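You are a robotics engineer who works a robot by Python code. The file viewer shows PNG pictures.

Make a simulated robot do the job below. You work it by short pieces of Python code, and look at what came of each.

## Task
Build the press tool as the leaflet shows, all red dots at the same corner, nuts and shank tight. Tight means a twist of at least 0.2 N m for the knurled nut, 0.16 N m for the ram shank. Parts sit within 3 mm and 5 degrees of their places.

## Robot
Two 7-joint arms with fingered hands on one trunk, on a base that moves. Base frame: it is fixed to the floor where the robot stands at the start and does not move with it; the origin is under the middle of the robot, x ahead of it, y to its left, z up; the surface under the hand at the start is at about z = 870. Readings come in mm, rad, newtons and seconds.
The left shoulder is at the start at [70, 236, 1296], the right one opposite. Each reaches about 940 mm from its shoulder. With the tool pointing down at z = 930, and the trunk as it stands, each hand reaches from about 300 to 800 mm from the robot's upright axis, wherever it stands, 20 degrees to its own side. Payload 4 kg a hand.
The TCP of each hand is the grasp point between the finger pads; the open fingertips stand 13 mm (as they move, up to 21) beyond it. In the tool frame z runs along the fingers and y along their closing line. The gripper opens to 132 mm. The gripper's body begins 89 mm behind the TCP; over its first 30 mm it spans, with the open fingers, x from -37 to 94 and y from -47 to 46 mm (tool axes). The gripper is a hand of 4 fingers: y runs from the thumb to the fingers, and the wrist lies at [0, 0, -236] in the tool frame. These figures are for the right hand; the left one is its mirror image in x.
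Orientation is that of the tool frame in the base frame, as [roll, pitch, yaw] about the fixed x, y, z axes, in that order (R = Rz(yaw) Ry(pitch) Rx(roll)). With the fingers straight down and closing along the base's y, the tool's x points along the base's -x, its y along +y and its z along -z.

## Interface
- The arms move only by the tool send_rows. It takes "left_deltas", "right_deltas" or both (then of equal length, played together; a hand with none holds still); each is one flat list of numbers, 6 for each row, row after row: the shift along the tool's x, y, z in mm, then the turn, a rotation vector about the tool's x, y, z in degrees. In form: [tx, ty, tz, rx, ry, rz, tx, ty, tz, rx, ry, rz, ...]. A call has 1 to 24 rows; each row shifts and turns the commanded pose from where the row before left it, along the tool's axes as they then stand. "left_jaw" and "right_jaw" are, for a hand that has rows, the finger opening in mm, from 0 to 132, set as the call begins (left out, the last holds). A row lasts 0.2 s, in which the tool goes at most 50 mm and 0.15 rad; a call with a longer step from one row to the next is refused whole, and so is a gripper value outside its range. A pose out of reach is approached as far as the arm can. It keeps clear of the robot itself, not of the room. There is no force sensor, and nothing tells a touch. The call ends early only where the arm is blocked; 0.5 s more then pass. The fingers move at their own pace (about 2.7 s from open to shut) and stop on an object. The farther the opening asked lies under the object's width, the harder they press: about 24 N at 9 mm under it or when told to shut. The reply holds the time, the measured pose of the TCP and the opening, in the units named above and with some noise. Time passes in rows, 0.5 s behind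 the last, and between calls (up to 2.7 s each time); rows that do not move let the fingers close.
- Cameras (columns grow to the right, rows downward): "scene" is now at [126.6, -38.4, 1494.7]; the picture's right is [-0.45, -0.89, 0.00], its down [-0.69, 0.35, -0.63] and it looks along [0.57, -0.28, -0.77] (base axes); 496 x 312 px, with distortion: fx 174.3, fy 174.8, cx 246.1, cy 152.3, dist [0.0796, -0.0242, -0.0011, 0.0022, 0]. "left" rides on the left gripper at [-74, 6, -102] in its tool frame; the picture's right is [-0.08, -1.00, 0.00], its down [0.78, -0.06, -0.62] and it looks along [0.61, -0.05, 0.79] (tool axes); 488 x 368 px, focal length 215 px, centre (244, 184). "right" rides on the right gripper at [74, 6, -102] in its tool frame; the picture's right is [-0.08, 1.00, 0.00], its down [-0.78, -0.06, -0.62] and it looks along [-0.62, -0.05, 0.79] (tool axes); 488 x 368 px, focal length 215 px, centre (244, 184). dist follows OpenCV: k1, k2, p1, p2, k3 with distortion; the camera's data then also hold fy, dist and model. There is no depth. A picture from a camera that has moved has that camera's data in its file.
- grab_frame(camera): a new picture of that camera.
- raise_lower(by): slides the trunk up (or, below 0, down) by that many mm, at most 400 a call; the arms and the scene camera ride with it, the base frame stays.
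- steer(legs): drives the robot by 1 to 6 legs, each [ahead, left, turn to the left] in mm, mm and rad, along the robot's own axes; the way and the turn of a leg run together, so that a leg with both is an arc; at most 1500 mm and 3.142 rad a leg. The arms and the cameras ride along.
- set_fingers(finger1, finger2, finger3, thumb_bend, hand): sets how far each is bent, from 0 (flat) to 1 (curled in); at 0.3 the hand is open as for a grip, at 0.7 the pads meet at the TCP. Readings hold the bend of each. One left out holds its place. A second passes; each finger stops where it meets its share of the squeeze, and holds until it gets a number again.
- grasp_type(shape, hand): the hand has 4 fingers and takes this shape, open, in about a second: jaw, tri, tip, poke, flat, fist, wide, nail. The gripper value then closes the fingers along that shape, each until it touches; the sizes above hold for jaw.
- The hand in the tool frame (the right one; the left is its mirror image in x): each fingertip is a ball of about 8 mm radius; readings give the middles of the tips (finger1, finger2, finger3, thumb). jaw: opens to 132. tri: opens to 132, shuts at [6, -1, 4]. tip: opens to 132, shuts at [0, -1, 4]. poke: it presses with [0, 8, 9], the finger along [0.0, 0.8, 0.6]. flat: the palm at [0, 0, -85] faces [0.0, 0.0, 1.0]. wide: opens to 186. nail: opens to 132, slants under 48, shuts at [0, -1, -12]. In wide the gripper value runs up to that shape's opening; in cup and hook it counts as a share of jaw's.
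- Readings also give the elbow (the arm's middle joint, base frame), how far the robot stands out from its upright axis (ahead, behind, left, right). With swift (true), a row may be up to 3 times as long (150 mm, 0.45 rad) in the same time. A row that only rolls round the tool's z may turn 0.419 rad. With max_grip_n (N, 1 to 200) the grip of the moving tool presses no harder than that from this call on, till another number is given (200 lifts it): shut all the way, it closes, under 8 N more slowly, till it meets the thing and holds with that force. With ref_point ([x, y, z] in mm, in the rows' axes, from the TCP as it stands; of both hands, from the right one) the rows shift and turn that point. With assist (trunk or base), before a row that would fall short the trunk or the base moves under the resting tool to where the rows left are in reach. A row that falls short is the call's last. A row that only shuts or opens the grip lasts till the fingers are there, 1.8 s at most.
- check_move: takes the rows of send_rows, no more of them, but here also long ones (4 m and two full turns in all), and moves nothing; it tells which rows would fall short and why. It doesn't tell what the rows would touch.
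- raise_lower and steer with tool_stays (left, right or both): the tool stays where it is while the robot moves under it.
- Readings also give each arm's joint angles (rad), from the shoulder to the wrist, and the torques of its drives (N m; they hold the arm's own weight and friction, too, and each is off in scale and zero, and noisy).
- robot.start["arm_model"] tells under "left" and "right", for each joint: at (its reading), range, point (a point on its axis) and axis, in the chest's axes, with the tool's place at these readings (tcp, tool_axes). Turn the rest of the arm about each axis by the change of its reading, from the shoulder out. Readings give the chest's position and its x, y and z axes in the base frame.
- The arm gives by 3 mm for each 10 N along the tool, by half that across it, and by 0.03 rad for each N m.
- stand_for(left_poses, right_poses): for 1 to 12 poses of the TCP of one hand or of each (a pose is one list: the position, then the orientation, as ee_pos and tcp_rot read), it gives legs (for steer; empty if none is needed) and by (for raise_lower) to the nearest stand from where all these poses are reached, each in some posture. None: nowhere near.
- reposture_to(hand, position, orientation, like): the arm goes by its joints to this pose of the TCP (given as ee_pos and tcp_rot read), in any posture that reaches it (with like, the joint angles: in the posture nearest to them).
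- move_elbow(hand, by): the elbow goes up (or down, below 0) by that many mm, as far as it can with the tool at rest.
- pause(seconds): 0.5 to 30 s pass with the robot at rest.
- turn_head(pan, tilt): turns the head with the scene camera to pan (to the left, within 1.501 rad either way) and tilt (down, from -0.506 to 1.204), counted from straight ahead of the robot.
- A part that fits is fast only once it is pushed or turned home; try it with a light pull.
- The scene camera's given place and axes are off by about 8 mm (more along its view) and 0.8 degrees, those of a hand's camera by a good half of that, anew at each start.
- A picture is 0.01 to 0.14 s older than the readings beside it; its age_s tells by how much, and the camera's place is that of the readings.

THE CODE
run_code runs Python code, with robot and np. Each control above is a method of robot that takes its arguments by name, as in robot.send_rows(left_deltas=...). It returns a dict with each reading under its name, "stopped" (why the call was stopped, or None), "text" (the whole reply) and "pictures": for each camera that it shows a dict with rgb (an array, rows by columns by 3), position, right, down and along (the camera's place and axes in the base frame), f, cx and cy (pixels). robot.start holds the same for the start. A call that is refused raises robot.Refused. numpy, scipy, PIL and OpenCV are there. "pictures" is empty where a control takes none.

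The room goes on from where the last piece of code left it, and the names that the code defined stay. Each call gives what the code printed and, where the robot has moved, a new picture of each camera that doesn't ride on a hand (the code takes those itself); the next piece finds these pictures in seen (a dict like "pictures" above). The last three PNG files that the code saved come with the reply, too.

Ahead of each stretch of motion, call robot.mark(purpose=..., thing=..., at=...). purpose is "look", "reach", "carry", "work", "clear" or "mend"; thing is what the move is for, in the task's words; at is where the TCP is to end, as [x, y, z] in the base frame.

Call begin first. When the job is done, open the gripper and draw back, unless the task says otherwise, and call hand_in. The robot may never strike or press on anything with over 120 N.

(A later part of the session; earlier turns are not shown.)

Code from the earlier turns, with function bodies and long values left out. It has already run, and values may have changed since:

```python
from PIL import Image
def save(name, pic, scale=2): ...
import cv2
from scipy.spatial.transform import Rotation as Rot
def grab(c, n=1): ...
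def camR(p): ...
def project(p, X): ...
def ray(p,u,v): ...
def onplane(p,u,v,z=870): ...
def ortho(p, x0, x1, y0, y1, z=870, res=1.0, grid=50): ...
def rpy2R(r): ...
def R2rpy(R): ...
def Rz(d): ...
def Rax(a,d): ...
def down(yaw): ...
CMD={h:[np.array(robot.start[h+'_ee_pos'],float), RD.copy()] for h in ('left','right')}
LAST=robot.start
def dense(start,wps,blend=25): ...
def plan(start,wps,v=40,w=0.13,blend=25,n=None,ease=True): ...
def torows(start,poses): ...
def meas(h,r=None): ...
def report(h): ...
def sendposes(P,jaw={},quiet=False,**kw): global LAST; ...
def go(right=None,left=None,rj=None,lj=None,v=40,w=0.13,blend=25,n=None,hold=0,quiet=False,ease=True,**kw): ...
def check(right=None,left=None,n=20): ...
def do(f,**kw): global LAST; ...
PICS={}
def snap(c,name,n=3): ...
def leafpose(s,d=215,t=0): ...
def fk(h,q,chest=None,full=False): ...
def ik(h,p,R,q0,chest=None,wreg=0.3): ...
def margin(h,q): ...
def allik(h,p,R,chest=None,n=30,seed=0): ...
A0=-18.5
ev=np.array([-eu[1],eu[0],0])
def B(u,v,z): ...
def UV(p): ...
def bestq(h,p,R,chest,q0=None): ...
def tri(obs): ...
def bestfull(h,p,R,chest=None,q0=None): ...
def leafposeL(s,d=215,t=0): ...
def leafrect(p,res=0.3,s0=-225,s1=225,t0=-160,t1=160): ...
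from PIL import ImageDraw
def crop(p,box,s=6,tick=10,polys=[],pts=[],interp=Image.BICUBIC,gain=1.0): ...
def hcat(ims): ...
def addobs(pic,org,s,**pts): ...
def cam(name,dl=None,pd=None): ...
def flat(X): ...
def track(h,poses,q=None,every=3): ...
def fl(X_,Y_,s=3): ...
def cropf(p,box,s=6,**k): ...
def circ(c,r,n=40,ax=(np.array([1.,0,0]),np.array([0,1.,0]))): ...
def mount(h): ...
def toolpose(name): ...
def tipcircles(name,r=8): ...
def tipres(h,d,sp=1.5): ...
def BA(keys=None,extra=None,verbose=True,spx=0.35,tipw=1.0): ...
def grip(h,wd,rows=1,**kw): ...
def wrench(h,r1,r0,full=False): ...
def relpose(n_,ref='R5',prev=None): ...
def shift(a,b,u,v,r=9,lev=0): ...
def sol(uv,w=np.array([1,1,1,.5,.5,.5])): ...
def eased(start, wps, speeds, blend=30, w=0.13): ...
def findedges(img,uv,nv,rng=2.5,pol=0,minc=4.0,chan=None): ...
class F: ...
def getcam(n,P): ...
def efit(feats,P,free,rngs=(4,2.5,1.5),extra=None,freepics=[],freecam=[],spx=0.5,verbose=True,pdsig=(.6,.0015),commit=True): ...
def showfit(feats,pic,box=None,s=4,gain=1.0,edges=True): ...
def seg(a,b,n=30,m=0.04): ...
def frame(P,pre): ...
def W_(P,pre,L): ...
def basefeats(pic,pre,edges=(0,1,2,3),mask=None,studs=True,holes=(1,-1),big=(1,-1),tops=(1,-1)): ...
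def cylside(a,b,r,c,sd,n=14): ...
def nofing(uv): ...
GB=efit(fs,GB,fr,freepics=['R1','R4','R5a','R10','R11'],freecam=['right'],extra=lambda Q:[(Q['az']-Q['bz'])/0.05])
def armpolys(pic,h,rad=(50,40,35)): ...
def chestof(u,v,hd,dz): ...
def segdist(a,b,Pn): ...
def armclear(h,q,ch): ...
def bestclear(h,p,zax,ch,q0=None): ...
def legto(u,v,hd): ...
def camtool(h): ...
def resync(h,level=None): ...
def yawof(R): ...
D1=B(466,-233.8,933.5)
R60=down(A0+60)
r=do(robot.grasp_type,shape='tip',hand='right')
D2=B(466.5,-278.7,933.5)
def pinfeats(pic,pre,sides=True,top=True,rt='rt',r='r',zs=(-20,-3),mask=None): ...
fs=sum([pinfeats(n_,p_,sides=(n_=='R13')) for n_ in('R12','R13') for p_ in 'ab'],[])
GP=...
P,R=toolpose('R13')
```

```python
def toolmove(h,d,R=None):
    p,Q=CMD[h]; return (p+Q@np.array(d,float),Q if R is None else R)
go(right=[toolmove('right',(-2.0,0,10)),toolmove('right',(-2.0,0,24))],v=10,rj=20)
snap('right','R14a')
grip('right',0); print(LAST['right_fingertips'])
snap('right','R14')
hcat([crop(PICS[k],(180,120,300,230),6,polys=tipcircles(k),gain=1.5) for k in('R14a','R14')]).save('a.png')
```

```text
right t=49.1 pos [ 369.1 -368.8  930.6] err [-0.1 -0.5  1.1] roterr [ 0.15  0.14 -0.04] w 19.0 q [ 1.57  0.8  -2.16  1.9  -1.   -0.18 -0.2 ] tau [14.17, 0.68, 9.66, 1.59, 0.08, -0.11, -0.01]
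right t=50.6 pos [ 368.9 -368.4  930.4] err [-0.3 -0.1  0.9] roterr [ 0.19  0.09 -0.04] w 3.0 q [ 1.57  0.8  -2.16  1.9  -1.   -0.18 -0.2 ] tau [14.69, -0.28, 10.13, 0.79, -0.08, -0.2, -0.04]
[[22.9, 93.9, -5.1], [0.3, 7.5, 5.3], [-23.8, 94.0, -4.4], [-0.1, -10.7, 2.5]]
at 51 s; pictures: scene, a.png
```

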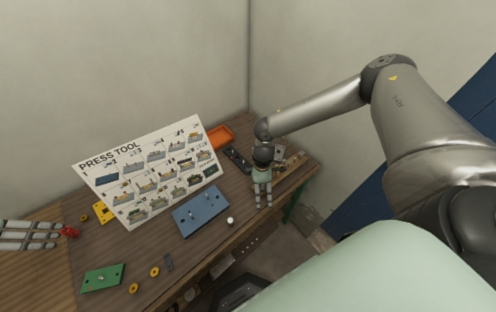

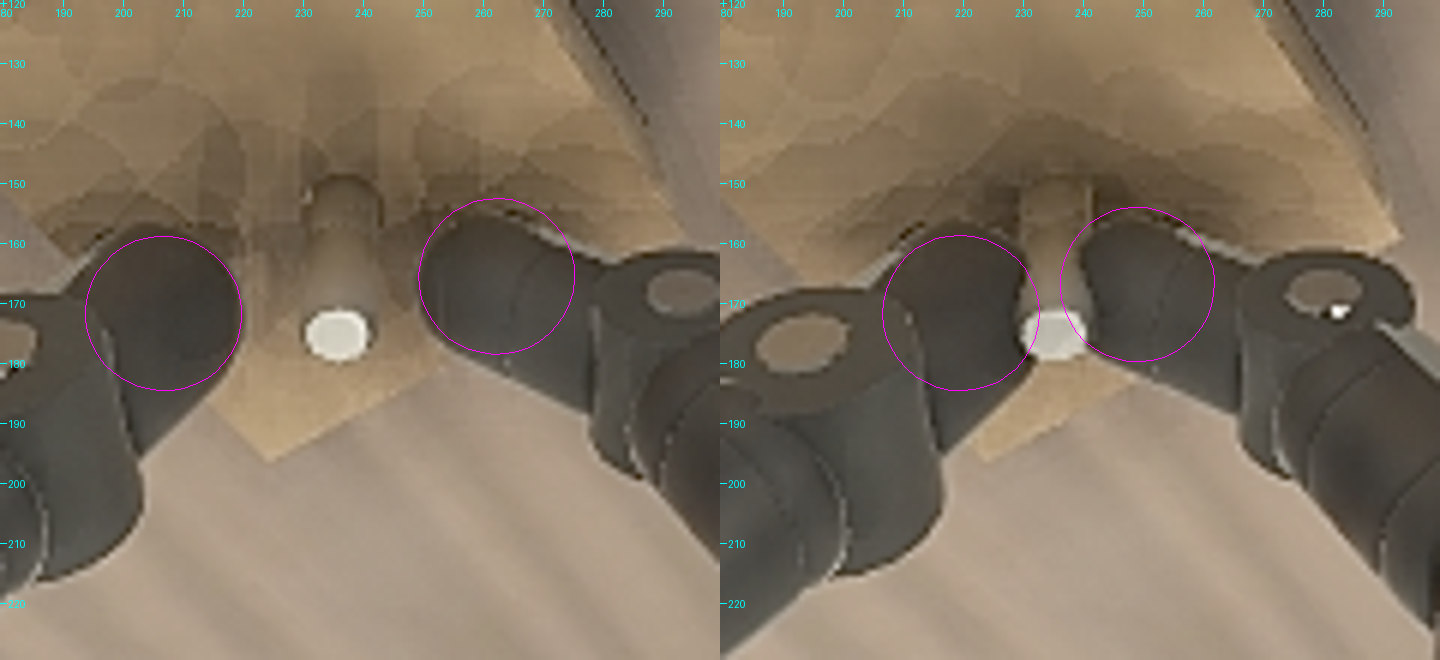

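```python
def platept(x,y,z=0): return W_(GB,'b',(x,y,z))
H1=platept(-43,17); H2=platept(43,-17); print(UV(H1),UV(H2))
robot.mark(purpose='carry',thing='dowel pin',at=(H1+[0,0,24]).round().tolist())
go(right=[toolmove('right',(0,0,-34))],v=9)
print(LAST['right_fingertips'])
snap('right','R15')
hcat([crop(PICS[k],(180,100,300,220),7,polys=tipcircles(k),gain=1.5) for k in('R15',)]).save('a.png')
```

```text
[530.36 -31.37 904.71] [564.35  54.63 904.71]
right t=52.3 pos [ 367.8 -368.3  966.5] err [-1.4 -0.   3. ] roterr [ 0.19  0.09 -0.04] w 2.5 q [ 1.64  0.84 -2.13  1.97 -1.08 -0.14 -0.17] tau [13.63, -1.62, 10.16, 1.05, -0.04, 0.04, -0.03]
[[22.8, 79.6, 2.9], [0.3, 7.5, 5.3], [-22.9, 79.9, 2.2], [0.4, -10.9, 2.3]]
at 52 s; pictures: scene, a.png
```

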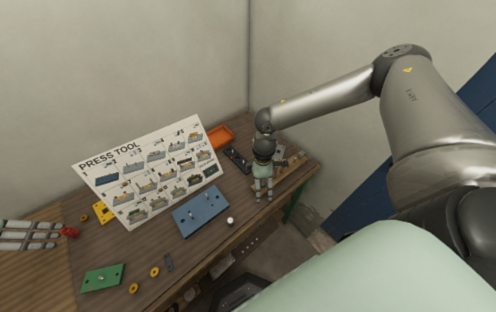

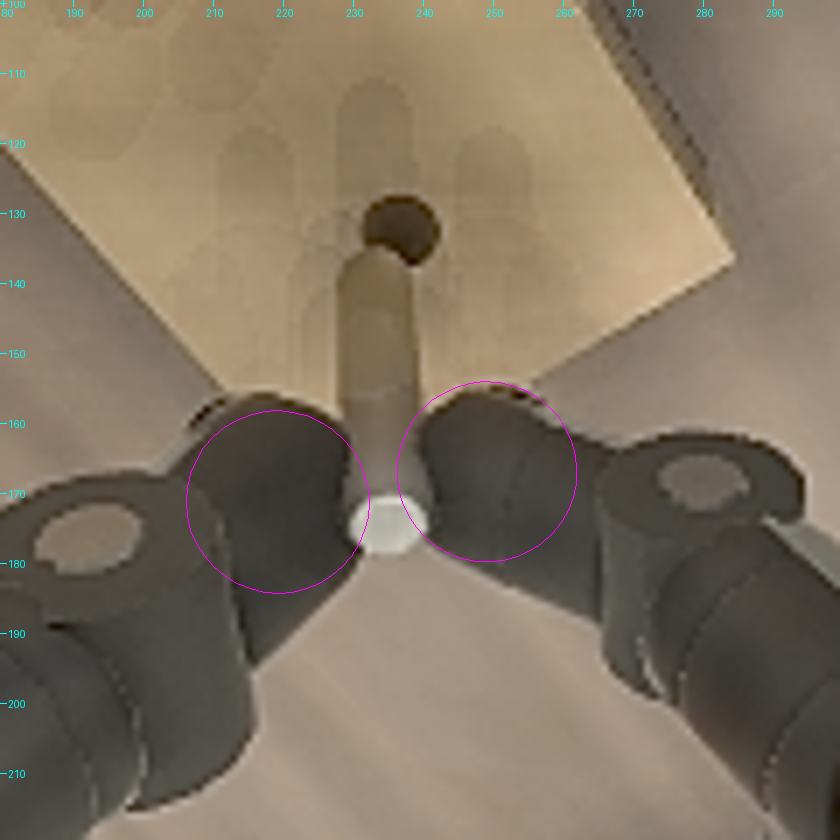

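```python
def toolpic(name,src):
    # same picture, expressed in the tool frame of that picture
    p=dict(PICS[src]); Rm,tm=mount(p['hand']); p.update(position=tm,right=Rm[:,0],down=Rm[:,1],along=Rm[:,2]); PICS[name]=p; return name
def pinaxis(P):
    t=np.array([P['x'],P['y'],P['z']]); a=np.array([np.tan(np.radians(P['tx'])),np.tan(np.radians(P['ty'])),1]); a/=np.linalg.norm(a); return t,a
def arc(c0,a,r,cp,a0,a1,n=16):
    w=cp-c0; w=w-(w@a)*a; w/=np.linalg.norm(w); b=np.cross(a,w); t=np.radians(np.linspace(a0,a1,n))
    return c0+r*(np.outer(np.cos(t),w)+np.outer(np.sin(t),b))
def heldpin(pic,s0=16,top=True,tipw=1.0):
    fs=[]
    if top: fs.append(F(pic,lambda P,c:arc(pinaxis(P)[0],pinaxis(P)[1],P['rt'],c,0,-360,29),pol=1,name='top'))
    for sd in (1,-1): fs.append(F(pic,lambda P,c,sd=sd:cylside(pinaxis(P)[0]+s0*pinaxis(P)[1],pinaxis(P)[0]+(P['len']-P['ch']-1)*pinaxis(P)[1],P['r'],c,sd,20),minc=2,name='side'))
    fs.append(F(pic,lambda P,c:arc(pinaxis(P)[0]+(P['len']-P['ch'])*pinaxis(P)[1],pinaxis(P)[1],P['r'],c,-70,70),minc=2,w=tipw,name='tip'))
    return fs
toolpic('t15','R15')
PIN=dict(x=0,y=-2,z=-2,tx=0,ty=-4,len=42,ch=1,r=4,rt=3)
fs=heldpin('t15')
PIN=efit(fs,PIN,dict(x=0.3,y=3,z=3,ty=5,len=6,r=0.2,rt=0.3),rngs=(4,2.5,1.5,1.2))
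t,a=pinaxis(PIN); print('bottom in tool',t+a*PIN['len'])
showfit(fs,'t15',s=10,gain=1.5).save('a.png')
```

```text
x=0.03(0.30) y=-1.11(0.12) z=-1.61(0.44) ty=-4.02(0.21) len=47.35(0.53) r=4.11(0.07) rt=3.13(0.08)
  med|r| {'t15': 0.15}
bottom in tool [ 0.03 -4.42 45.62]
at 52 s; pictures: a.png
```

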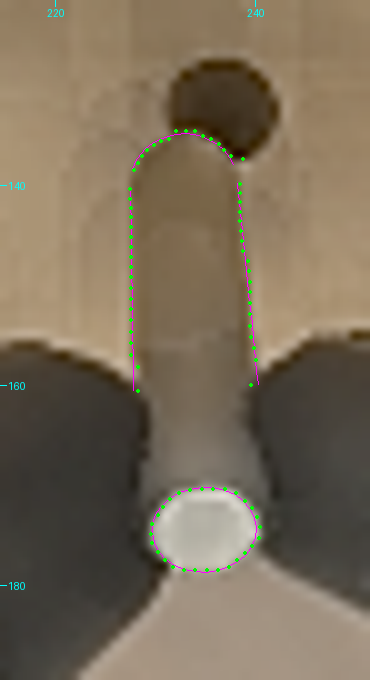

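```python
def align(a,b):
    a=np.array(a,float);b=np.array(b,float); v=np.cross(a,b); s=np.linalg.norm(v)
    return np.eye(3) if s<1e-9 else Rot.from_rotvec(v/s*np.arctan2(s,a@b)).as_matrix()
def pinpose(PIN,hole,phi,gap):
    t,a=pinaxis(PIN); R=down(A0+phi)@align(a,[0,0,1]); tip=t+a*PIN['len']
    return (np.array(hole)+[0,0,gap]-R@tip,R)
pp=pinpose(PIN,H1,38,6)
go(right=[(pp[0]+[0,0,16]-15*ev,pp[1]),pp],v=35,blend=15)
print(LAST['right_fingertips'])
snap('right','R16',4); crop(PICS['R16'],(0,0,488,368),3,tick=20,gain=1.3).save('a.png')
```

```text
right t=55.0 pos [ 492.1 -197.4  957.7] err [-0.5 -0.5  1.2] roterr [ 0.12 -0.26  0.01] w 2.4 q [ 1.5   0.31 -1.96  1.68 -1.13 -0.05  0.49] tau [16.62, -0.92, 11.07, 0.85, 0.16, 0.11, -0.04]
[[23.3, 77.7, 3.9], [0.3, 7.5, 5.3], [-22.3, 78.2, 4.4], [0.4, -10.9, 2.3]]
at 55 s; pictures: scene, a.png
```

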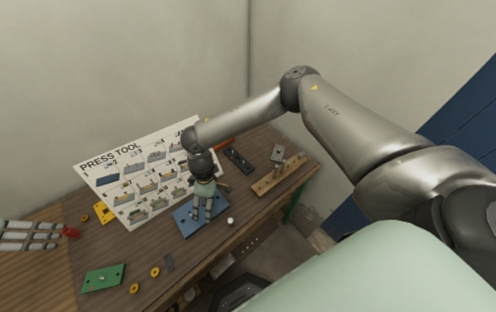

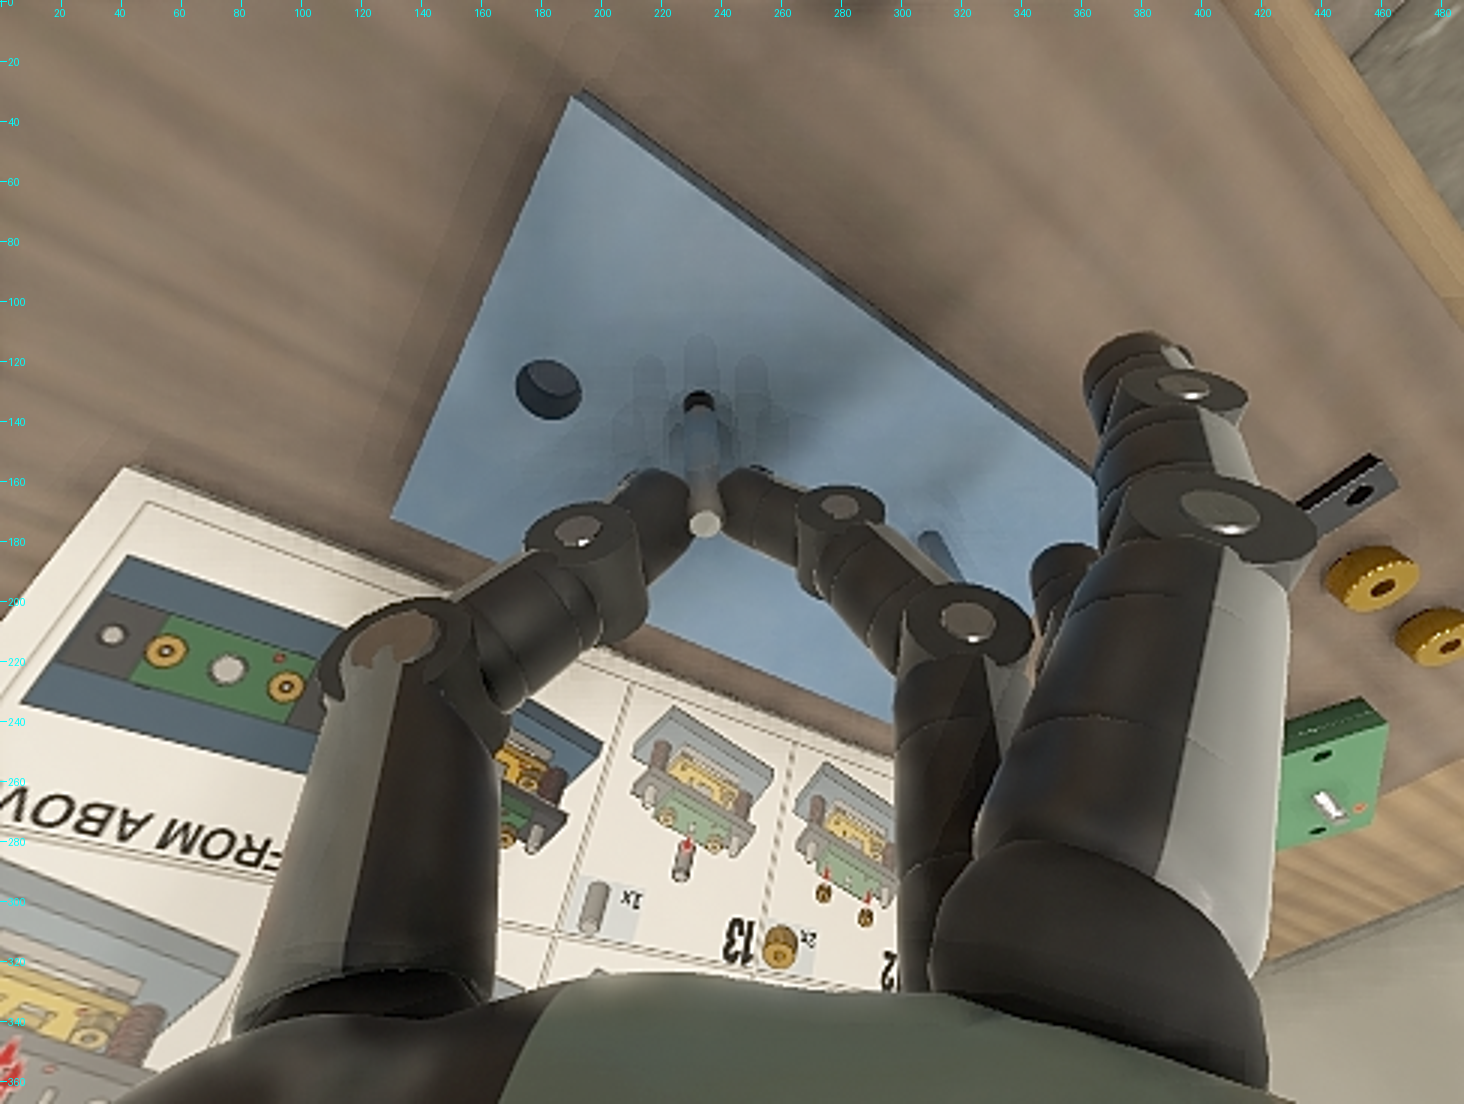

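```python
def pinchmask(uv):
    u,v=uv.T; return ~(((u>355)&(v>105))|((v>152)&(u>170)&(u<360)&(v<215))|((u<220)&(v>185))|((u>290)&(v>175))|(v>318))
def locate(pic,fs,P,**k):
    return efit(fs,P,{},freepics=[pic],pdsig=(2.0,.004),**k)
fs=basefeats('R16','b',mask=pinchmask,edges=(0,2,3),holes=(),big=(-1,),studs=False)
fs.append(F('R16',lambda P,c:arc(W_(P,'b',(-43,17,0)),np.array([0,0,1.]),P['dr'],c,-65,65),w=1))
locate('R16',fs,GB)
toolpic('t16','R16'); f2=heldpin('t16')
PIN=efit(f2,dict(PIN,x=0),dict(x=0.3,y=3,z=3,ty=5,tx=3),rngs=(2,1.5,1.2))
def pinworld(pic,PIN):
    P,R=toolpose(pic); t,a=pinaxis(PIN); return P+R@(t+a*PIN['len']),R@a
tipw,aw=pinworld('R16',PIN); print('tip-hole',tipw-H1,'axis',np.degrees(aw[:2]),'in tool',CMD['right'][1].T@(tipw-H1))
hcat([showfit(fs,'R16',s=3),showfit(f2,'t16',s=10,gain=1.3)]).save('a.png')
```

```text
R16 [0.3  0.39 0.98] [ 0.05 -0.04 -0.02]
  med|r| {'R16': 0.06}
x=0.02(0.29) y=-1.33(0.11) z=-1.46(0.43) ty=-3.81(0.21) tx=0.09(0.29)
  med|r| {'t16': 0.1}
tip-hole [0.35 0.12 6.84] axis [0.11 0.41] in tool [-0.36  0.47 -6.82]
at 55 s; pictures: a.png
```

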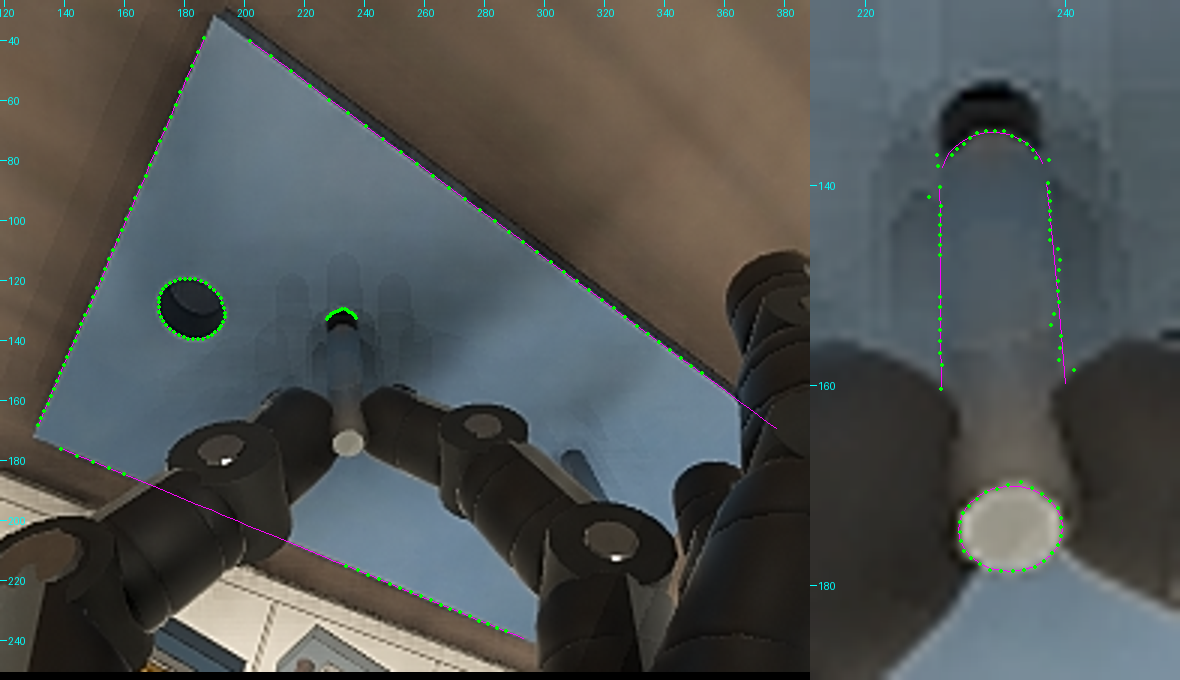

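```python
def wmove(h,d): return (CMD[h][0]+np.array(d,float),CMD[h][1])
robot.mark(purpose='work',thing='dowel pin',at=(CMD['right'][0]+[0,0,-26]).round().tolist())
d=tipw-H1
go(right=[wmove('right',[-d[0],-d[1],-3]),wmove('right',[-d[0],-d[1],-12])],v=3.5,blend=1)
snap('right','R17',4)
def platefit(pic,hole=None,**k):
    fs=basefeats(pic,'b',mask=pinchmask,edges=(0,1,2,3),holes=(),big=(-1,1),studs=False)
    locate(pic,fs,GB,**k); return fs
fs=platefit('R17')
print(toolpose('R17')[0]-CMD['right'][0])
print('top shift',shift(PICS['R16']['rgb'],PICS['R17']['rgb'],234.5,174,r=6))
hcat([crop(PICS[k],(205,115,265,190),10,gain=1.3) for k in('R16','R17')]).save('a.png')
```

```text
right t=56.1 pos [ 491.8 -196.7  946.6] err [-0.5  0.3  2.1] roterr [ 0.25 -0.28  0.13] w 2.4 q [ 1.48  0.3  -1.97  1.66 -1.12 -0.06  0.48] tau [16.08, -0.66, 9.86, 1.18, -0.01, 0.0, 0.03]

  R17 [ 0.58  1.07 -0.12] [0.02 0.03 0.1 ]
  med|r| {'R17': 0.06}
[0.23 0.65 1.96]
top shift [0.17 0.49]
at 56 s; pictures: scene, a.png
```

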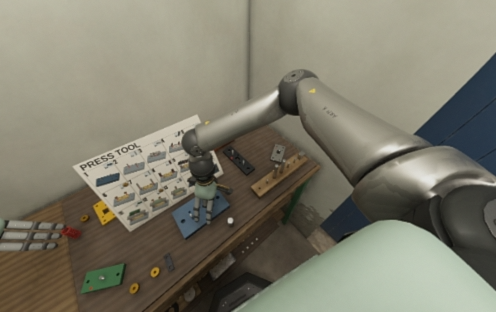

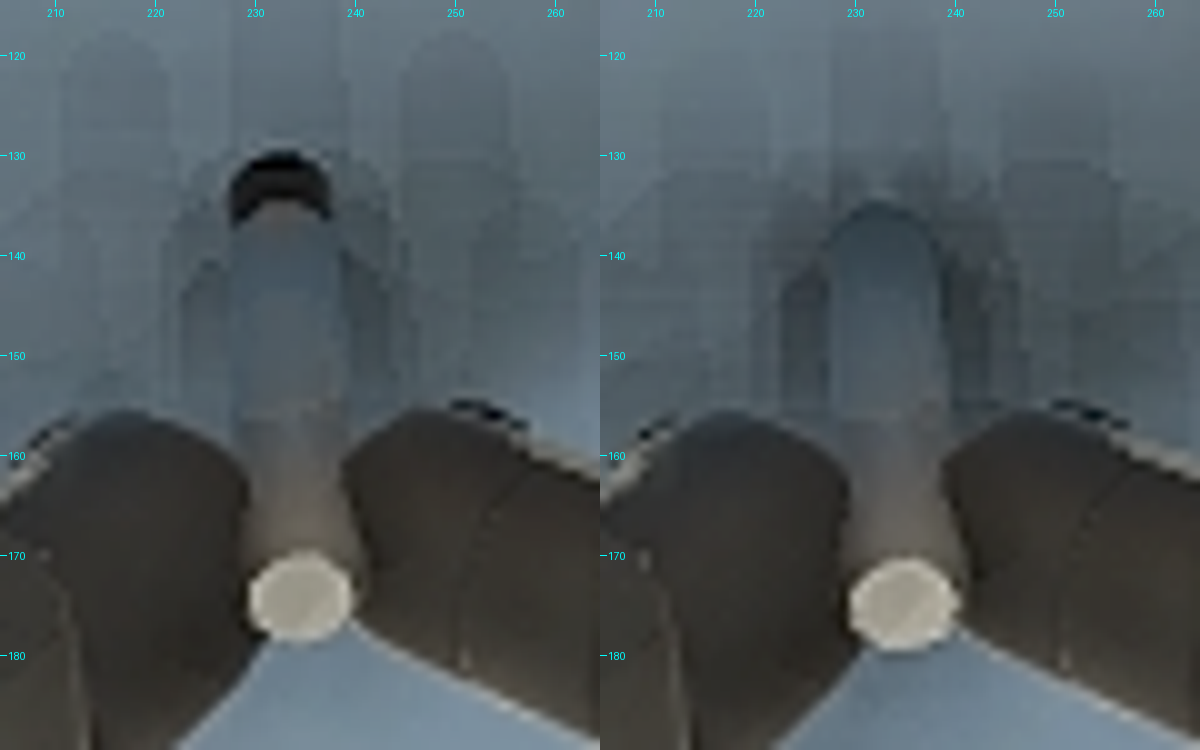

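```python
for k in ('R16','R17'):
    print(k,toolpose(k)[0]-PICS[k]['cmd'][0],pinworld(k,PIN)[0]-H1)
    rim=project(cam(k),circ(H1,4.28)); print('rim top v',rim[:,1].min(),rim[:,0].min(),rim[:,0].max())
    print(PICS[k]['rgb'][128:141,231:234].mean((1,2)).round())
hcat([crop(PICS[k],(218,122,248,152),22,gain=1.5,polys=[project(cam(k),circ(H1,4.28))],interp=Image.NEAREST) for k in('R16','R17')]).save('a.png')
print(wrench('right',PICS['R17']['read'],PICS['R16']['read'])[::2])
```

```text
R16 [ 0.18 -0.02  1.  ] [0.35 0.12 6.84]
rim top v 129.77525022927463 227.14910231238053 237.85904939496575
[76. 89. 30.  0. 18. 14.  7. 46. 58. 55. 55. 56. 57.]
R17 [0.23 0.65 1.96] [ 0.09  0.63 -4.21]
rim top v 136.1183250279163 226.52149132135324 237.80195217446848
[80. 78. 72. 70. 70. 65. 69. 42. 38. 43. 43. 45. 46.]
(array([[ 0.41, -0.24,  0.39],
       [-0.05, -0.47, -0.02],
       [ 0.34,  0.28,  0.29],
       [-0.28,  0.31,  0.03],
       [ 0.21,  0.23,  0.01],
       [-0.17,  0.16,  0.01],
       [ 0.  , -0.  , -0.  ]]), array([-0.54,  0.26, -1.21,  0.33, -0.17, -0.11,  0.07]))
at 56 s; pictures: a.png
```

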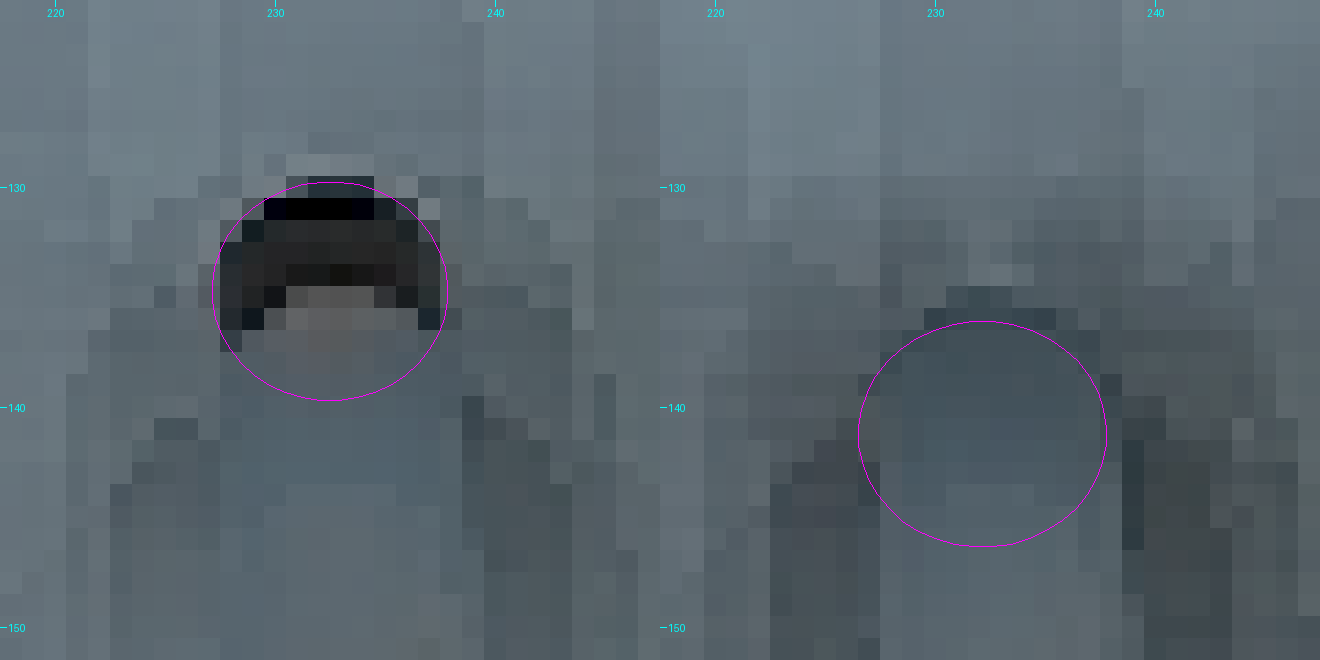

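```python
toolpic('t17','R17'); f2=heldpin('t17')
Q=efit(f2,dict(PIN,x=0,len=44,tx=2.4),dict(x=0.3,y=3,z=3,ty=5,tx=5,len=6),rngs=(1.5,1.2),extra=lambda Q:[(pinworld('R17',Q)[0][2]-H1[2]+0.1)/0.1])
tipw,aw=pinworld('R17',Q); print('tip-hole',tipw-H1,'axis',np.degrees(aw[:2]),'in tool',CMD['right'][1].T@(tipw-H1))
showfit(f2,'t17',s=12,gain=1.3).save('a.png')
# check against the rack picture: tilt there
f3=heldpin('t15'); Q3=efit(f3,dict(Q),dict(x=0.3,y=3,z=3,ty=5,tx=5),rngs=(1.5,1.2))
```

```text
x=0.11(0.29) y=-1.14(0.12) z=-2.27(0.44) ty=-4.07(0.24) tx=2.60(0.49) len=44.09(0.44)
  med|r| {'t17': 0.16}
tip-hole [-1.8  -0.12 -0.11] axis [-2.11 -0.71] in tool [1.74 0.48 0.14]
x=0.13(0.29) y=-1.10(0.12) z=-1.74(0.43) ty=-3.90(0.23) tx=2.02(0.32)
  med|r| {'t15': 0.12}
at 56 s; pictures: a.png
```

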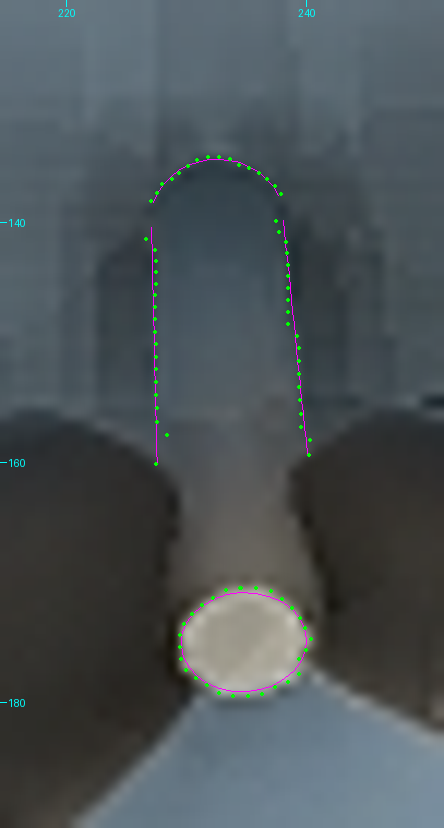

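```python
def delta_pose(h,pic,pt_world,ax_world,target,dz=0,axt=(0,0,1)):
    # command that moves a measured point/axis (seen in pic) to target; ax_world is the measured axis pointing down
    Pm,Rm_=toolpose(pic); c,C=PICS[pic]['cmd']
    dR=align(ax_world,-np.array(axt,float)) if ax_world is not None else np.eye(3)
    Pn=np.array(target)+[0,0,dz]+dR@(Pm-pt_world)
    return (c+(Pn-Pm),dR@C)
PIN=dict(Q,tx=2.3,len=44); tipw,aw=pinworld('R17',PIN); print(tipw-H1)
p1=delta_pose('right','R17',tipw,aw,H1,0); p1=(p1[0]+[0,0,1.0],p1[1])
up_=(CMD['right'][0]+[0,0,2.5],CMD['right'][1])
sendposes({'right':[up_,(p1[0]+[0,0,1.5],p1[1]),(p1[0]+[0,0,0.5],p1[1]),(p1[0]+[0,0,-2],p1[1]),(p1[0]+[0,0,-5],p1[1]),(p1[0]+[0,0,-7],p1[1])]})
snap('right','R18',4); platefit('R18')
print(toolpose('R18')[0]-CMD['right'][0], pinworld('R18',PIN)[0]-H1)
print('top shift',shift(PICS['R16']['rgb'],PICS['R18']['rgb'],234.5,174,r=6))
hcat([crop(PICS[k],(205,115,265,190),10,gain=1.3,polys=[project(cam(k),circ(H1,4.28))]) for k in('R18',)]).save('a.png')
```

```text
[-1.58 -0.05 -0.02]
right t=57.7 pos [ 492.7 -196.3  944.1] err [0.2 1.1 5.5] roterr [-0.01 -0.15  0.07] w 3.5 q [ 1.48  0.32 -1.96  1.68 -1.09 -0.09  0.47] tau [13.1, 0.06, 6.32, 0.68, -0.35, -0.11, -0.04]

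  R18 [0.23 0.62 0.37] [0.   0.02 0.02]
  med|r| {'R18': 0.08}
[0.8  1.09 5.74] [ 0.49  0.32 -2.22]
top shift [1.53 1.66]
at 58 s; pictures: scene, a.png
```

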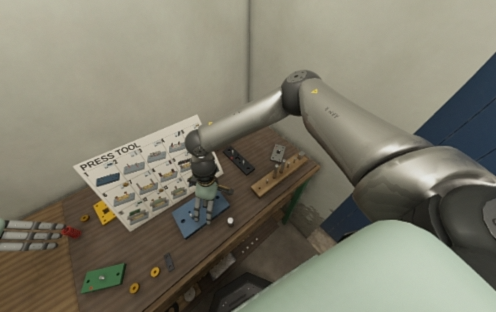

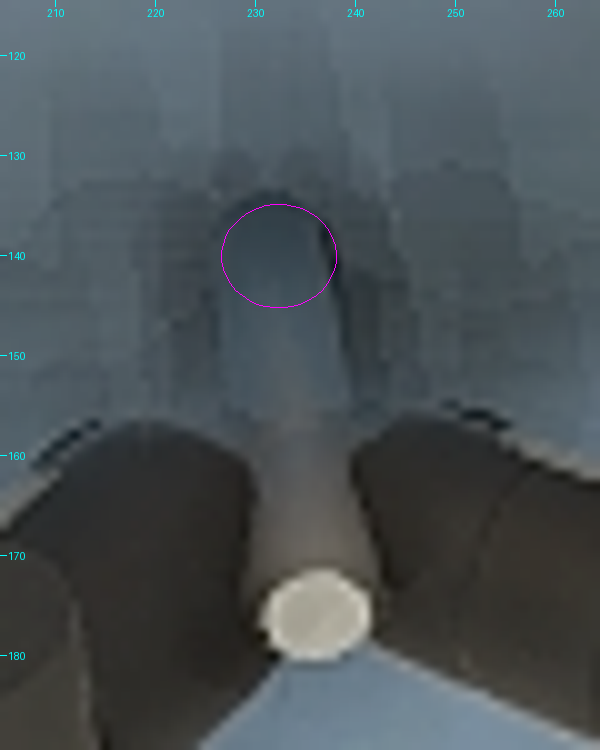

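```python
toolpic('t18','R18'); f2=heldpin('t18')
Q=efit(f2,dict(PIN,x=0,z=-3.5,y=0,ty=-7,tx=5),dict(x=0.5,y=3,z=3,ty=5,tx=5),rngs=(2,1.5,1.2))
print(pinworld('R18',Q)[0]-H1, LAST['right_fingertips'])
a_=showfit(f2,'t18',s=10,gain=1.3)
robot.mark(purpose='mend',thing='dowel pin',at=(CMD['right'][0]+[0,0,11]).round().tolist())
go(right=[wmove('right',[0,0,11])],v=5)
snap('right','R19',6); platefit('R19')
toolpic('t19','R19'); f2=heldpin('t19')
PIN=efit(f2,dict(Q,x=0,z=-2.5),dict(x=0.3,y=3,z=3,ty=5,tx=5),rngs=(2.5,1.5,1.2))
tipw,aw=pinworld('R19',PIN); print('tip-hole',tipw-H1,'axis',np.degrees(aw[:2]),'in tool',CMD['right'][1].T@(tipw-H1),toolpose('R19')[0]-CMD['right'][0])
hcat([a_,showfit(f2,'t19',s=10,gain=1.3),crop(PICS['R19'],(205,115,265,190),10,gain=1.3,polys=[project(cam('R19'),circ(H1,4.28))])]).save('a.png')
```

```text
x=0.24(0.45) y=-0.23(0.12) z=-3.66(0.65) ty=-6.37(0.23) tx=4.89(0.37)
  med|r| {'t18': 0.17}
[-1.22 -1.3  -0.68] [[23.3, 77.7, 3.9], [0.3, 7.5, 5.3], [-22.3, 78.2, 4.4], [0.1, -10.1, 2.2]]
right t=58.8 pos [ 491.  -197.7  951. ] err [-1.5 -0.3  1.4] roterr [-0.02  0.22  0.19] w 0.0 q [ 1.49  0.33 -1.96  1.7  -1.11 -0.09  0.48] tau [16.97, -0.44, 11.13, 0.79, 0.11, 0.06, -0.03]

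  R19 [0.13 0.53 0.42] [ 0.07 -0.06 -0.09]
  med|r| {'R19': 0.08}
x=-0.00(0.30) y=0.68(0.50) z=-1.74(2.53) ty=-6.20(0.70) tx=4.10(1.71)
  med|r| {'t19': 0.15}
tip-hole [-2.5  -0.69  3.65] axis [-1.35 -2.8 ] in tool [ 2.46  0.44 -3.71] [-0.75  0.32  0.94]
at 59 s; pictures: scene, a.png
```

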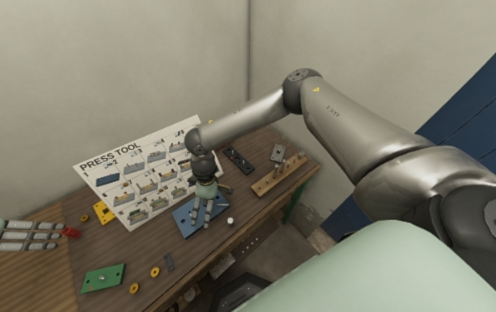

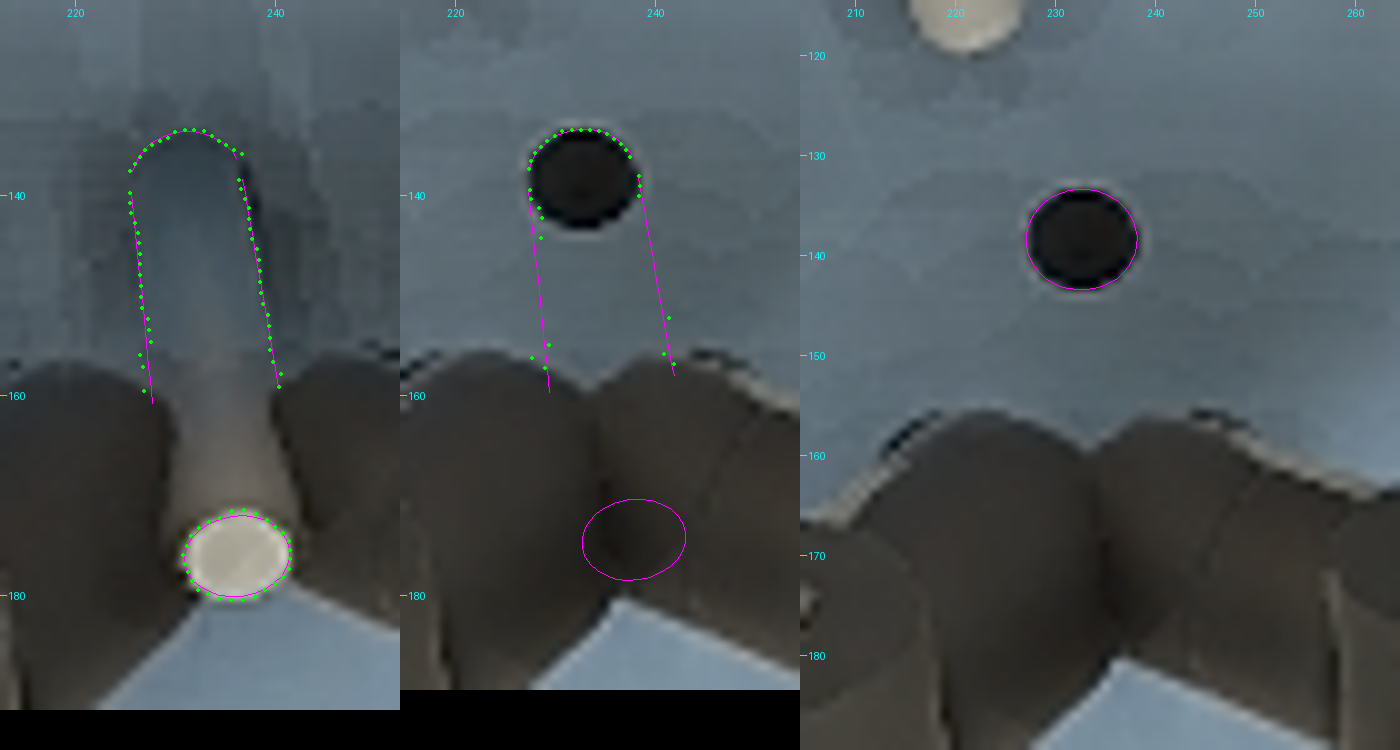

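```python
crop(PICS['R19'],(0,0,488,368),3,tick=20,gain=1.3).save('a.png')
snap('scene','S19',6); crop(PICS['S19'],(130,140,330,280),7,tick=20,gain=1.3).save('b.png')
```

```text
at 59 s; pictures: a.png, b.png
```

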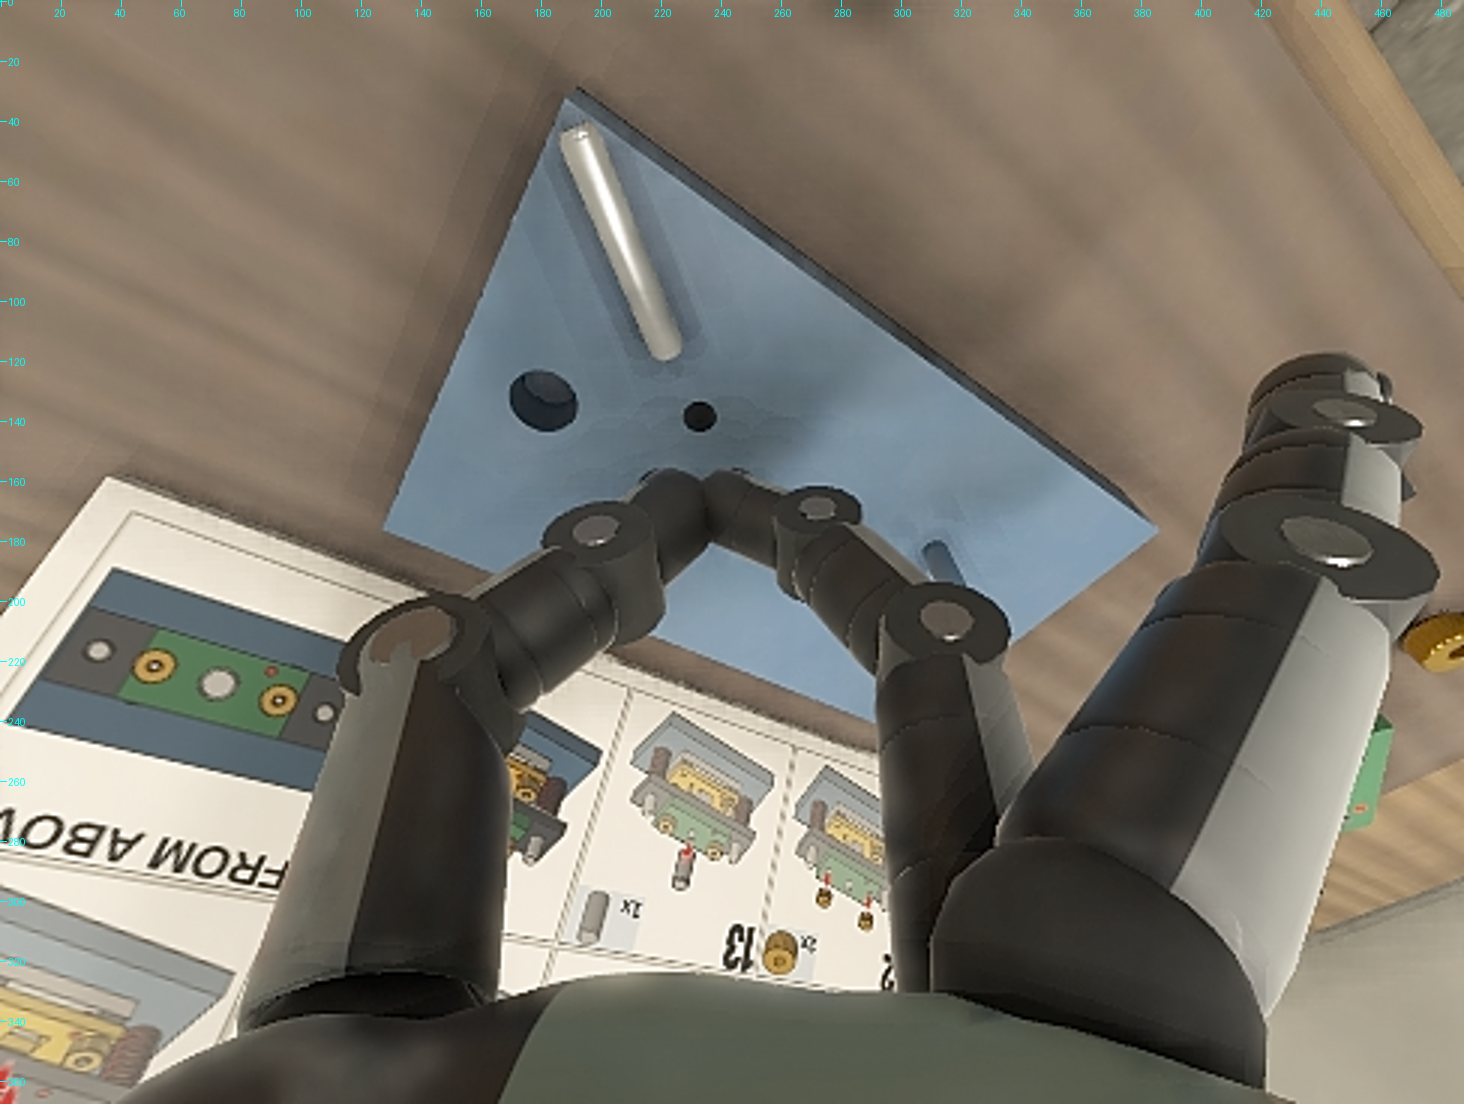

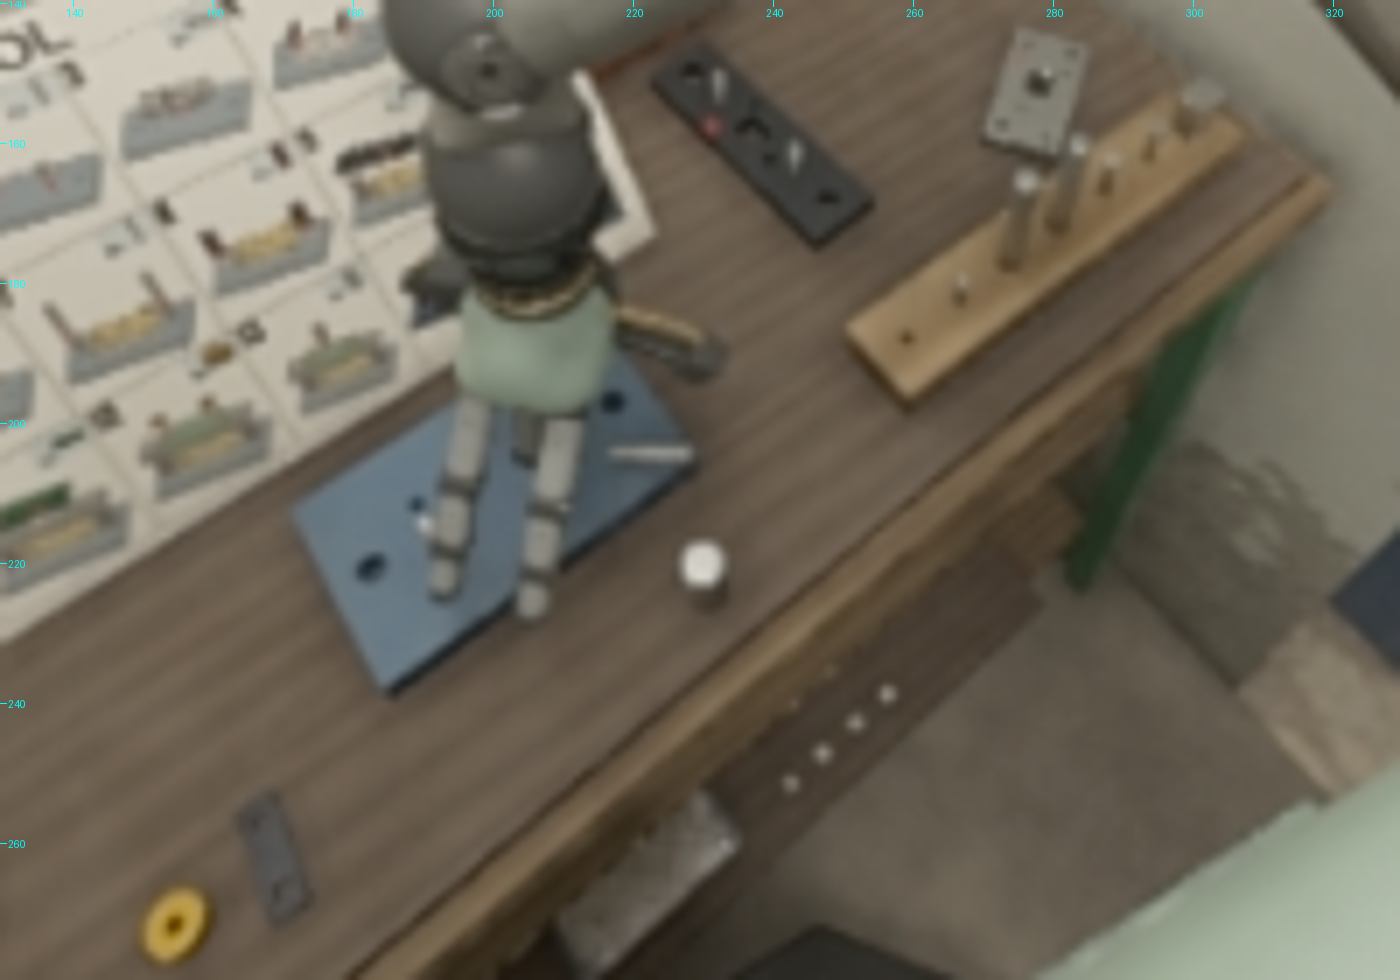

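```python
def lying(P):
    a=np.array([np.cos(np.radians(P['az'])),np.sin(np.radians(P['az'])),0]); c0=np.array([P['cx'],P['cy'],P['cz']]); return c0,a
def lyingfeats(pic):
    fs=[]
    for sd in (1,-1): fs.append(F(pic,lambda P,c,sd=sd:cylside(lying(P)[0]-(P['len']/2-2)*lying(P)[1],lying(P)[0]+(P['len']/2-2)*lying(P)[1],P['r'],c,sd,30),chan=[1,0,-.6],minc=2))
    return fs
c=cam('R19'); A_=onplane(c,193,45,908.7); B_=onplane(c,222,116,908.7); print(UV(A_),UV(B_),np.linalg.norm(A_-B_))
LD=dict(cx=(A_+B_)[0]/2,cy=(A_+B_)[1]/2,cz=908.7,az=np.degrees(np.arctan2(*(B_-A_)[[1,0]])),len=45,r=4)
fs=lyingfeats('R19'); LD=efit(fs,LD,dict(cx=2,cy=2,az=5,r=.3),rngs=(3,2,1.5))
c0,a=lying(LD)
# rectify along the dowel
ss=np.arange(-28,28,0.05); ts=np.arange(-7,7,0.05); b=np.cross([0,0,1],a)
S_,T_=np.meshgrid(ss,ts); Pw=c0+S_.reshape(-1,1)*a+T_.reshape(-1,1)*b; uv=project(c,Pw).astype(np.float32)
im=Image.fromarray(cv2.remap(PICS['R19']['rgb'],uv[:,0].reshape(S_.shape),uv[:,1].reshape(S_.shape),cv2.INTER_CUBIC)); d=ImageDraw.Draw(im)
for s_ in range(-26,28,2): X_=(s_+28)*20; d.line([X_,0,X_,10],fill=(0,255,255)); d.text((X_-6,12),str(s_),fill=(0,255,255))
im.save('a.png'); print('cam in dowel frame',(c['position']-c0)@a,(c['position']-c0)@b,(c['position']-c0)[2],UV(c0),LD['az']-A0)
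hcat([crop(PICS[k],(215,150,255,190),7,gain=1.5,tick=0) for k in('R14a','R14','R15','R16','R17')]).save('b.png')
```

```text
[490.83 -83.04 908.7 ] [517.89 -48.14 908.7 ] 44.16700667425677
cx=457.60(1.65) cy=-222.40(1.12) az=34.20(0.22) r=3.90(0.05)
  med|r| {'R19': 0.12}
cam in dowel frame -32.24954996919426 23.826437117260337 146.2417275890516 [504.52 -65.71 908.7 ] 52.70484652086391
at 59 s; pictures: a.png, b.png
```

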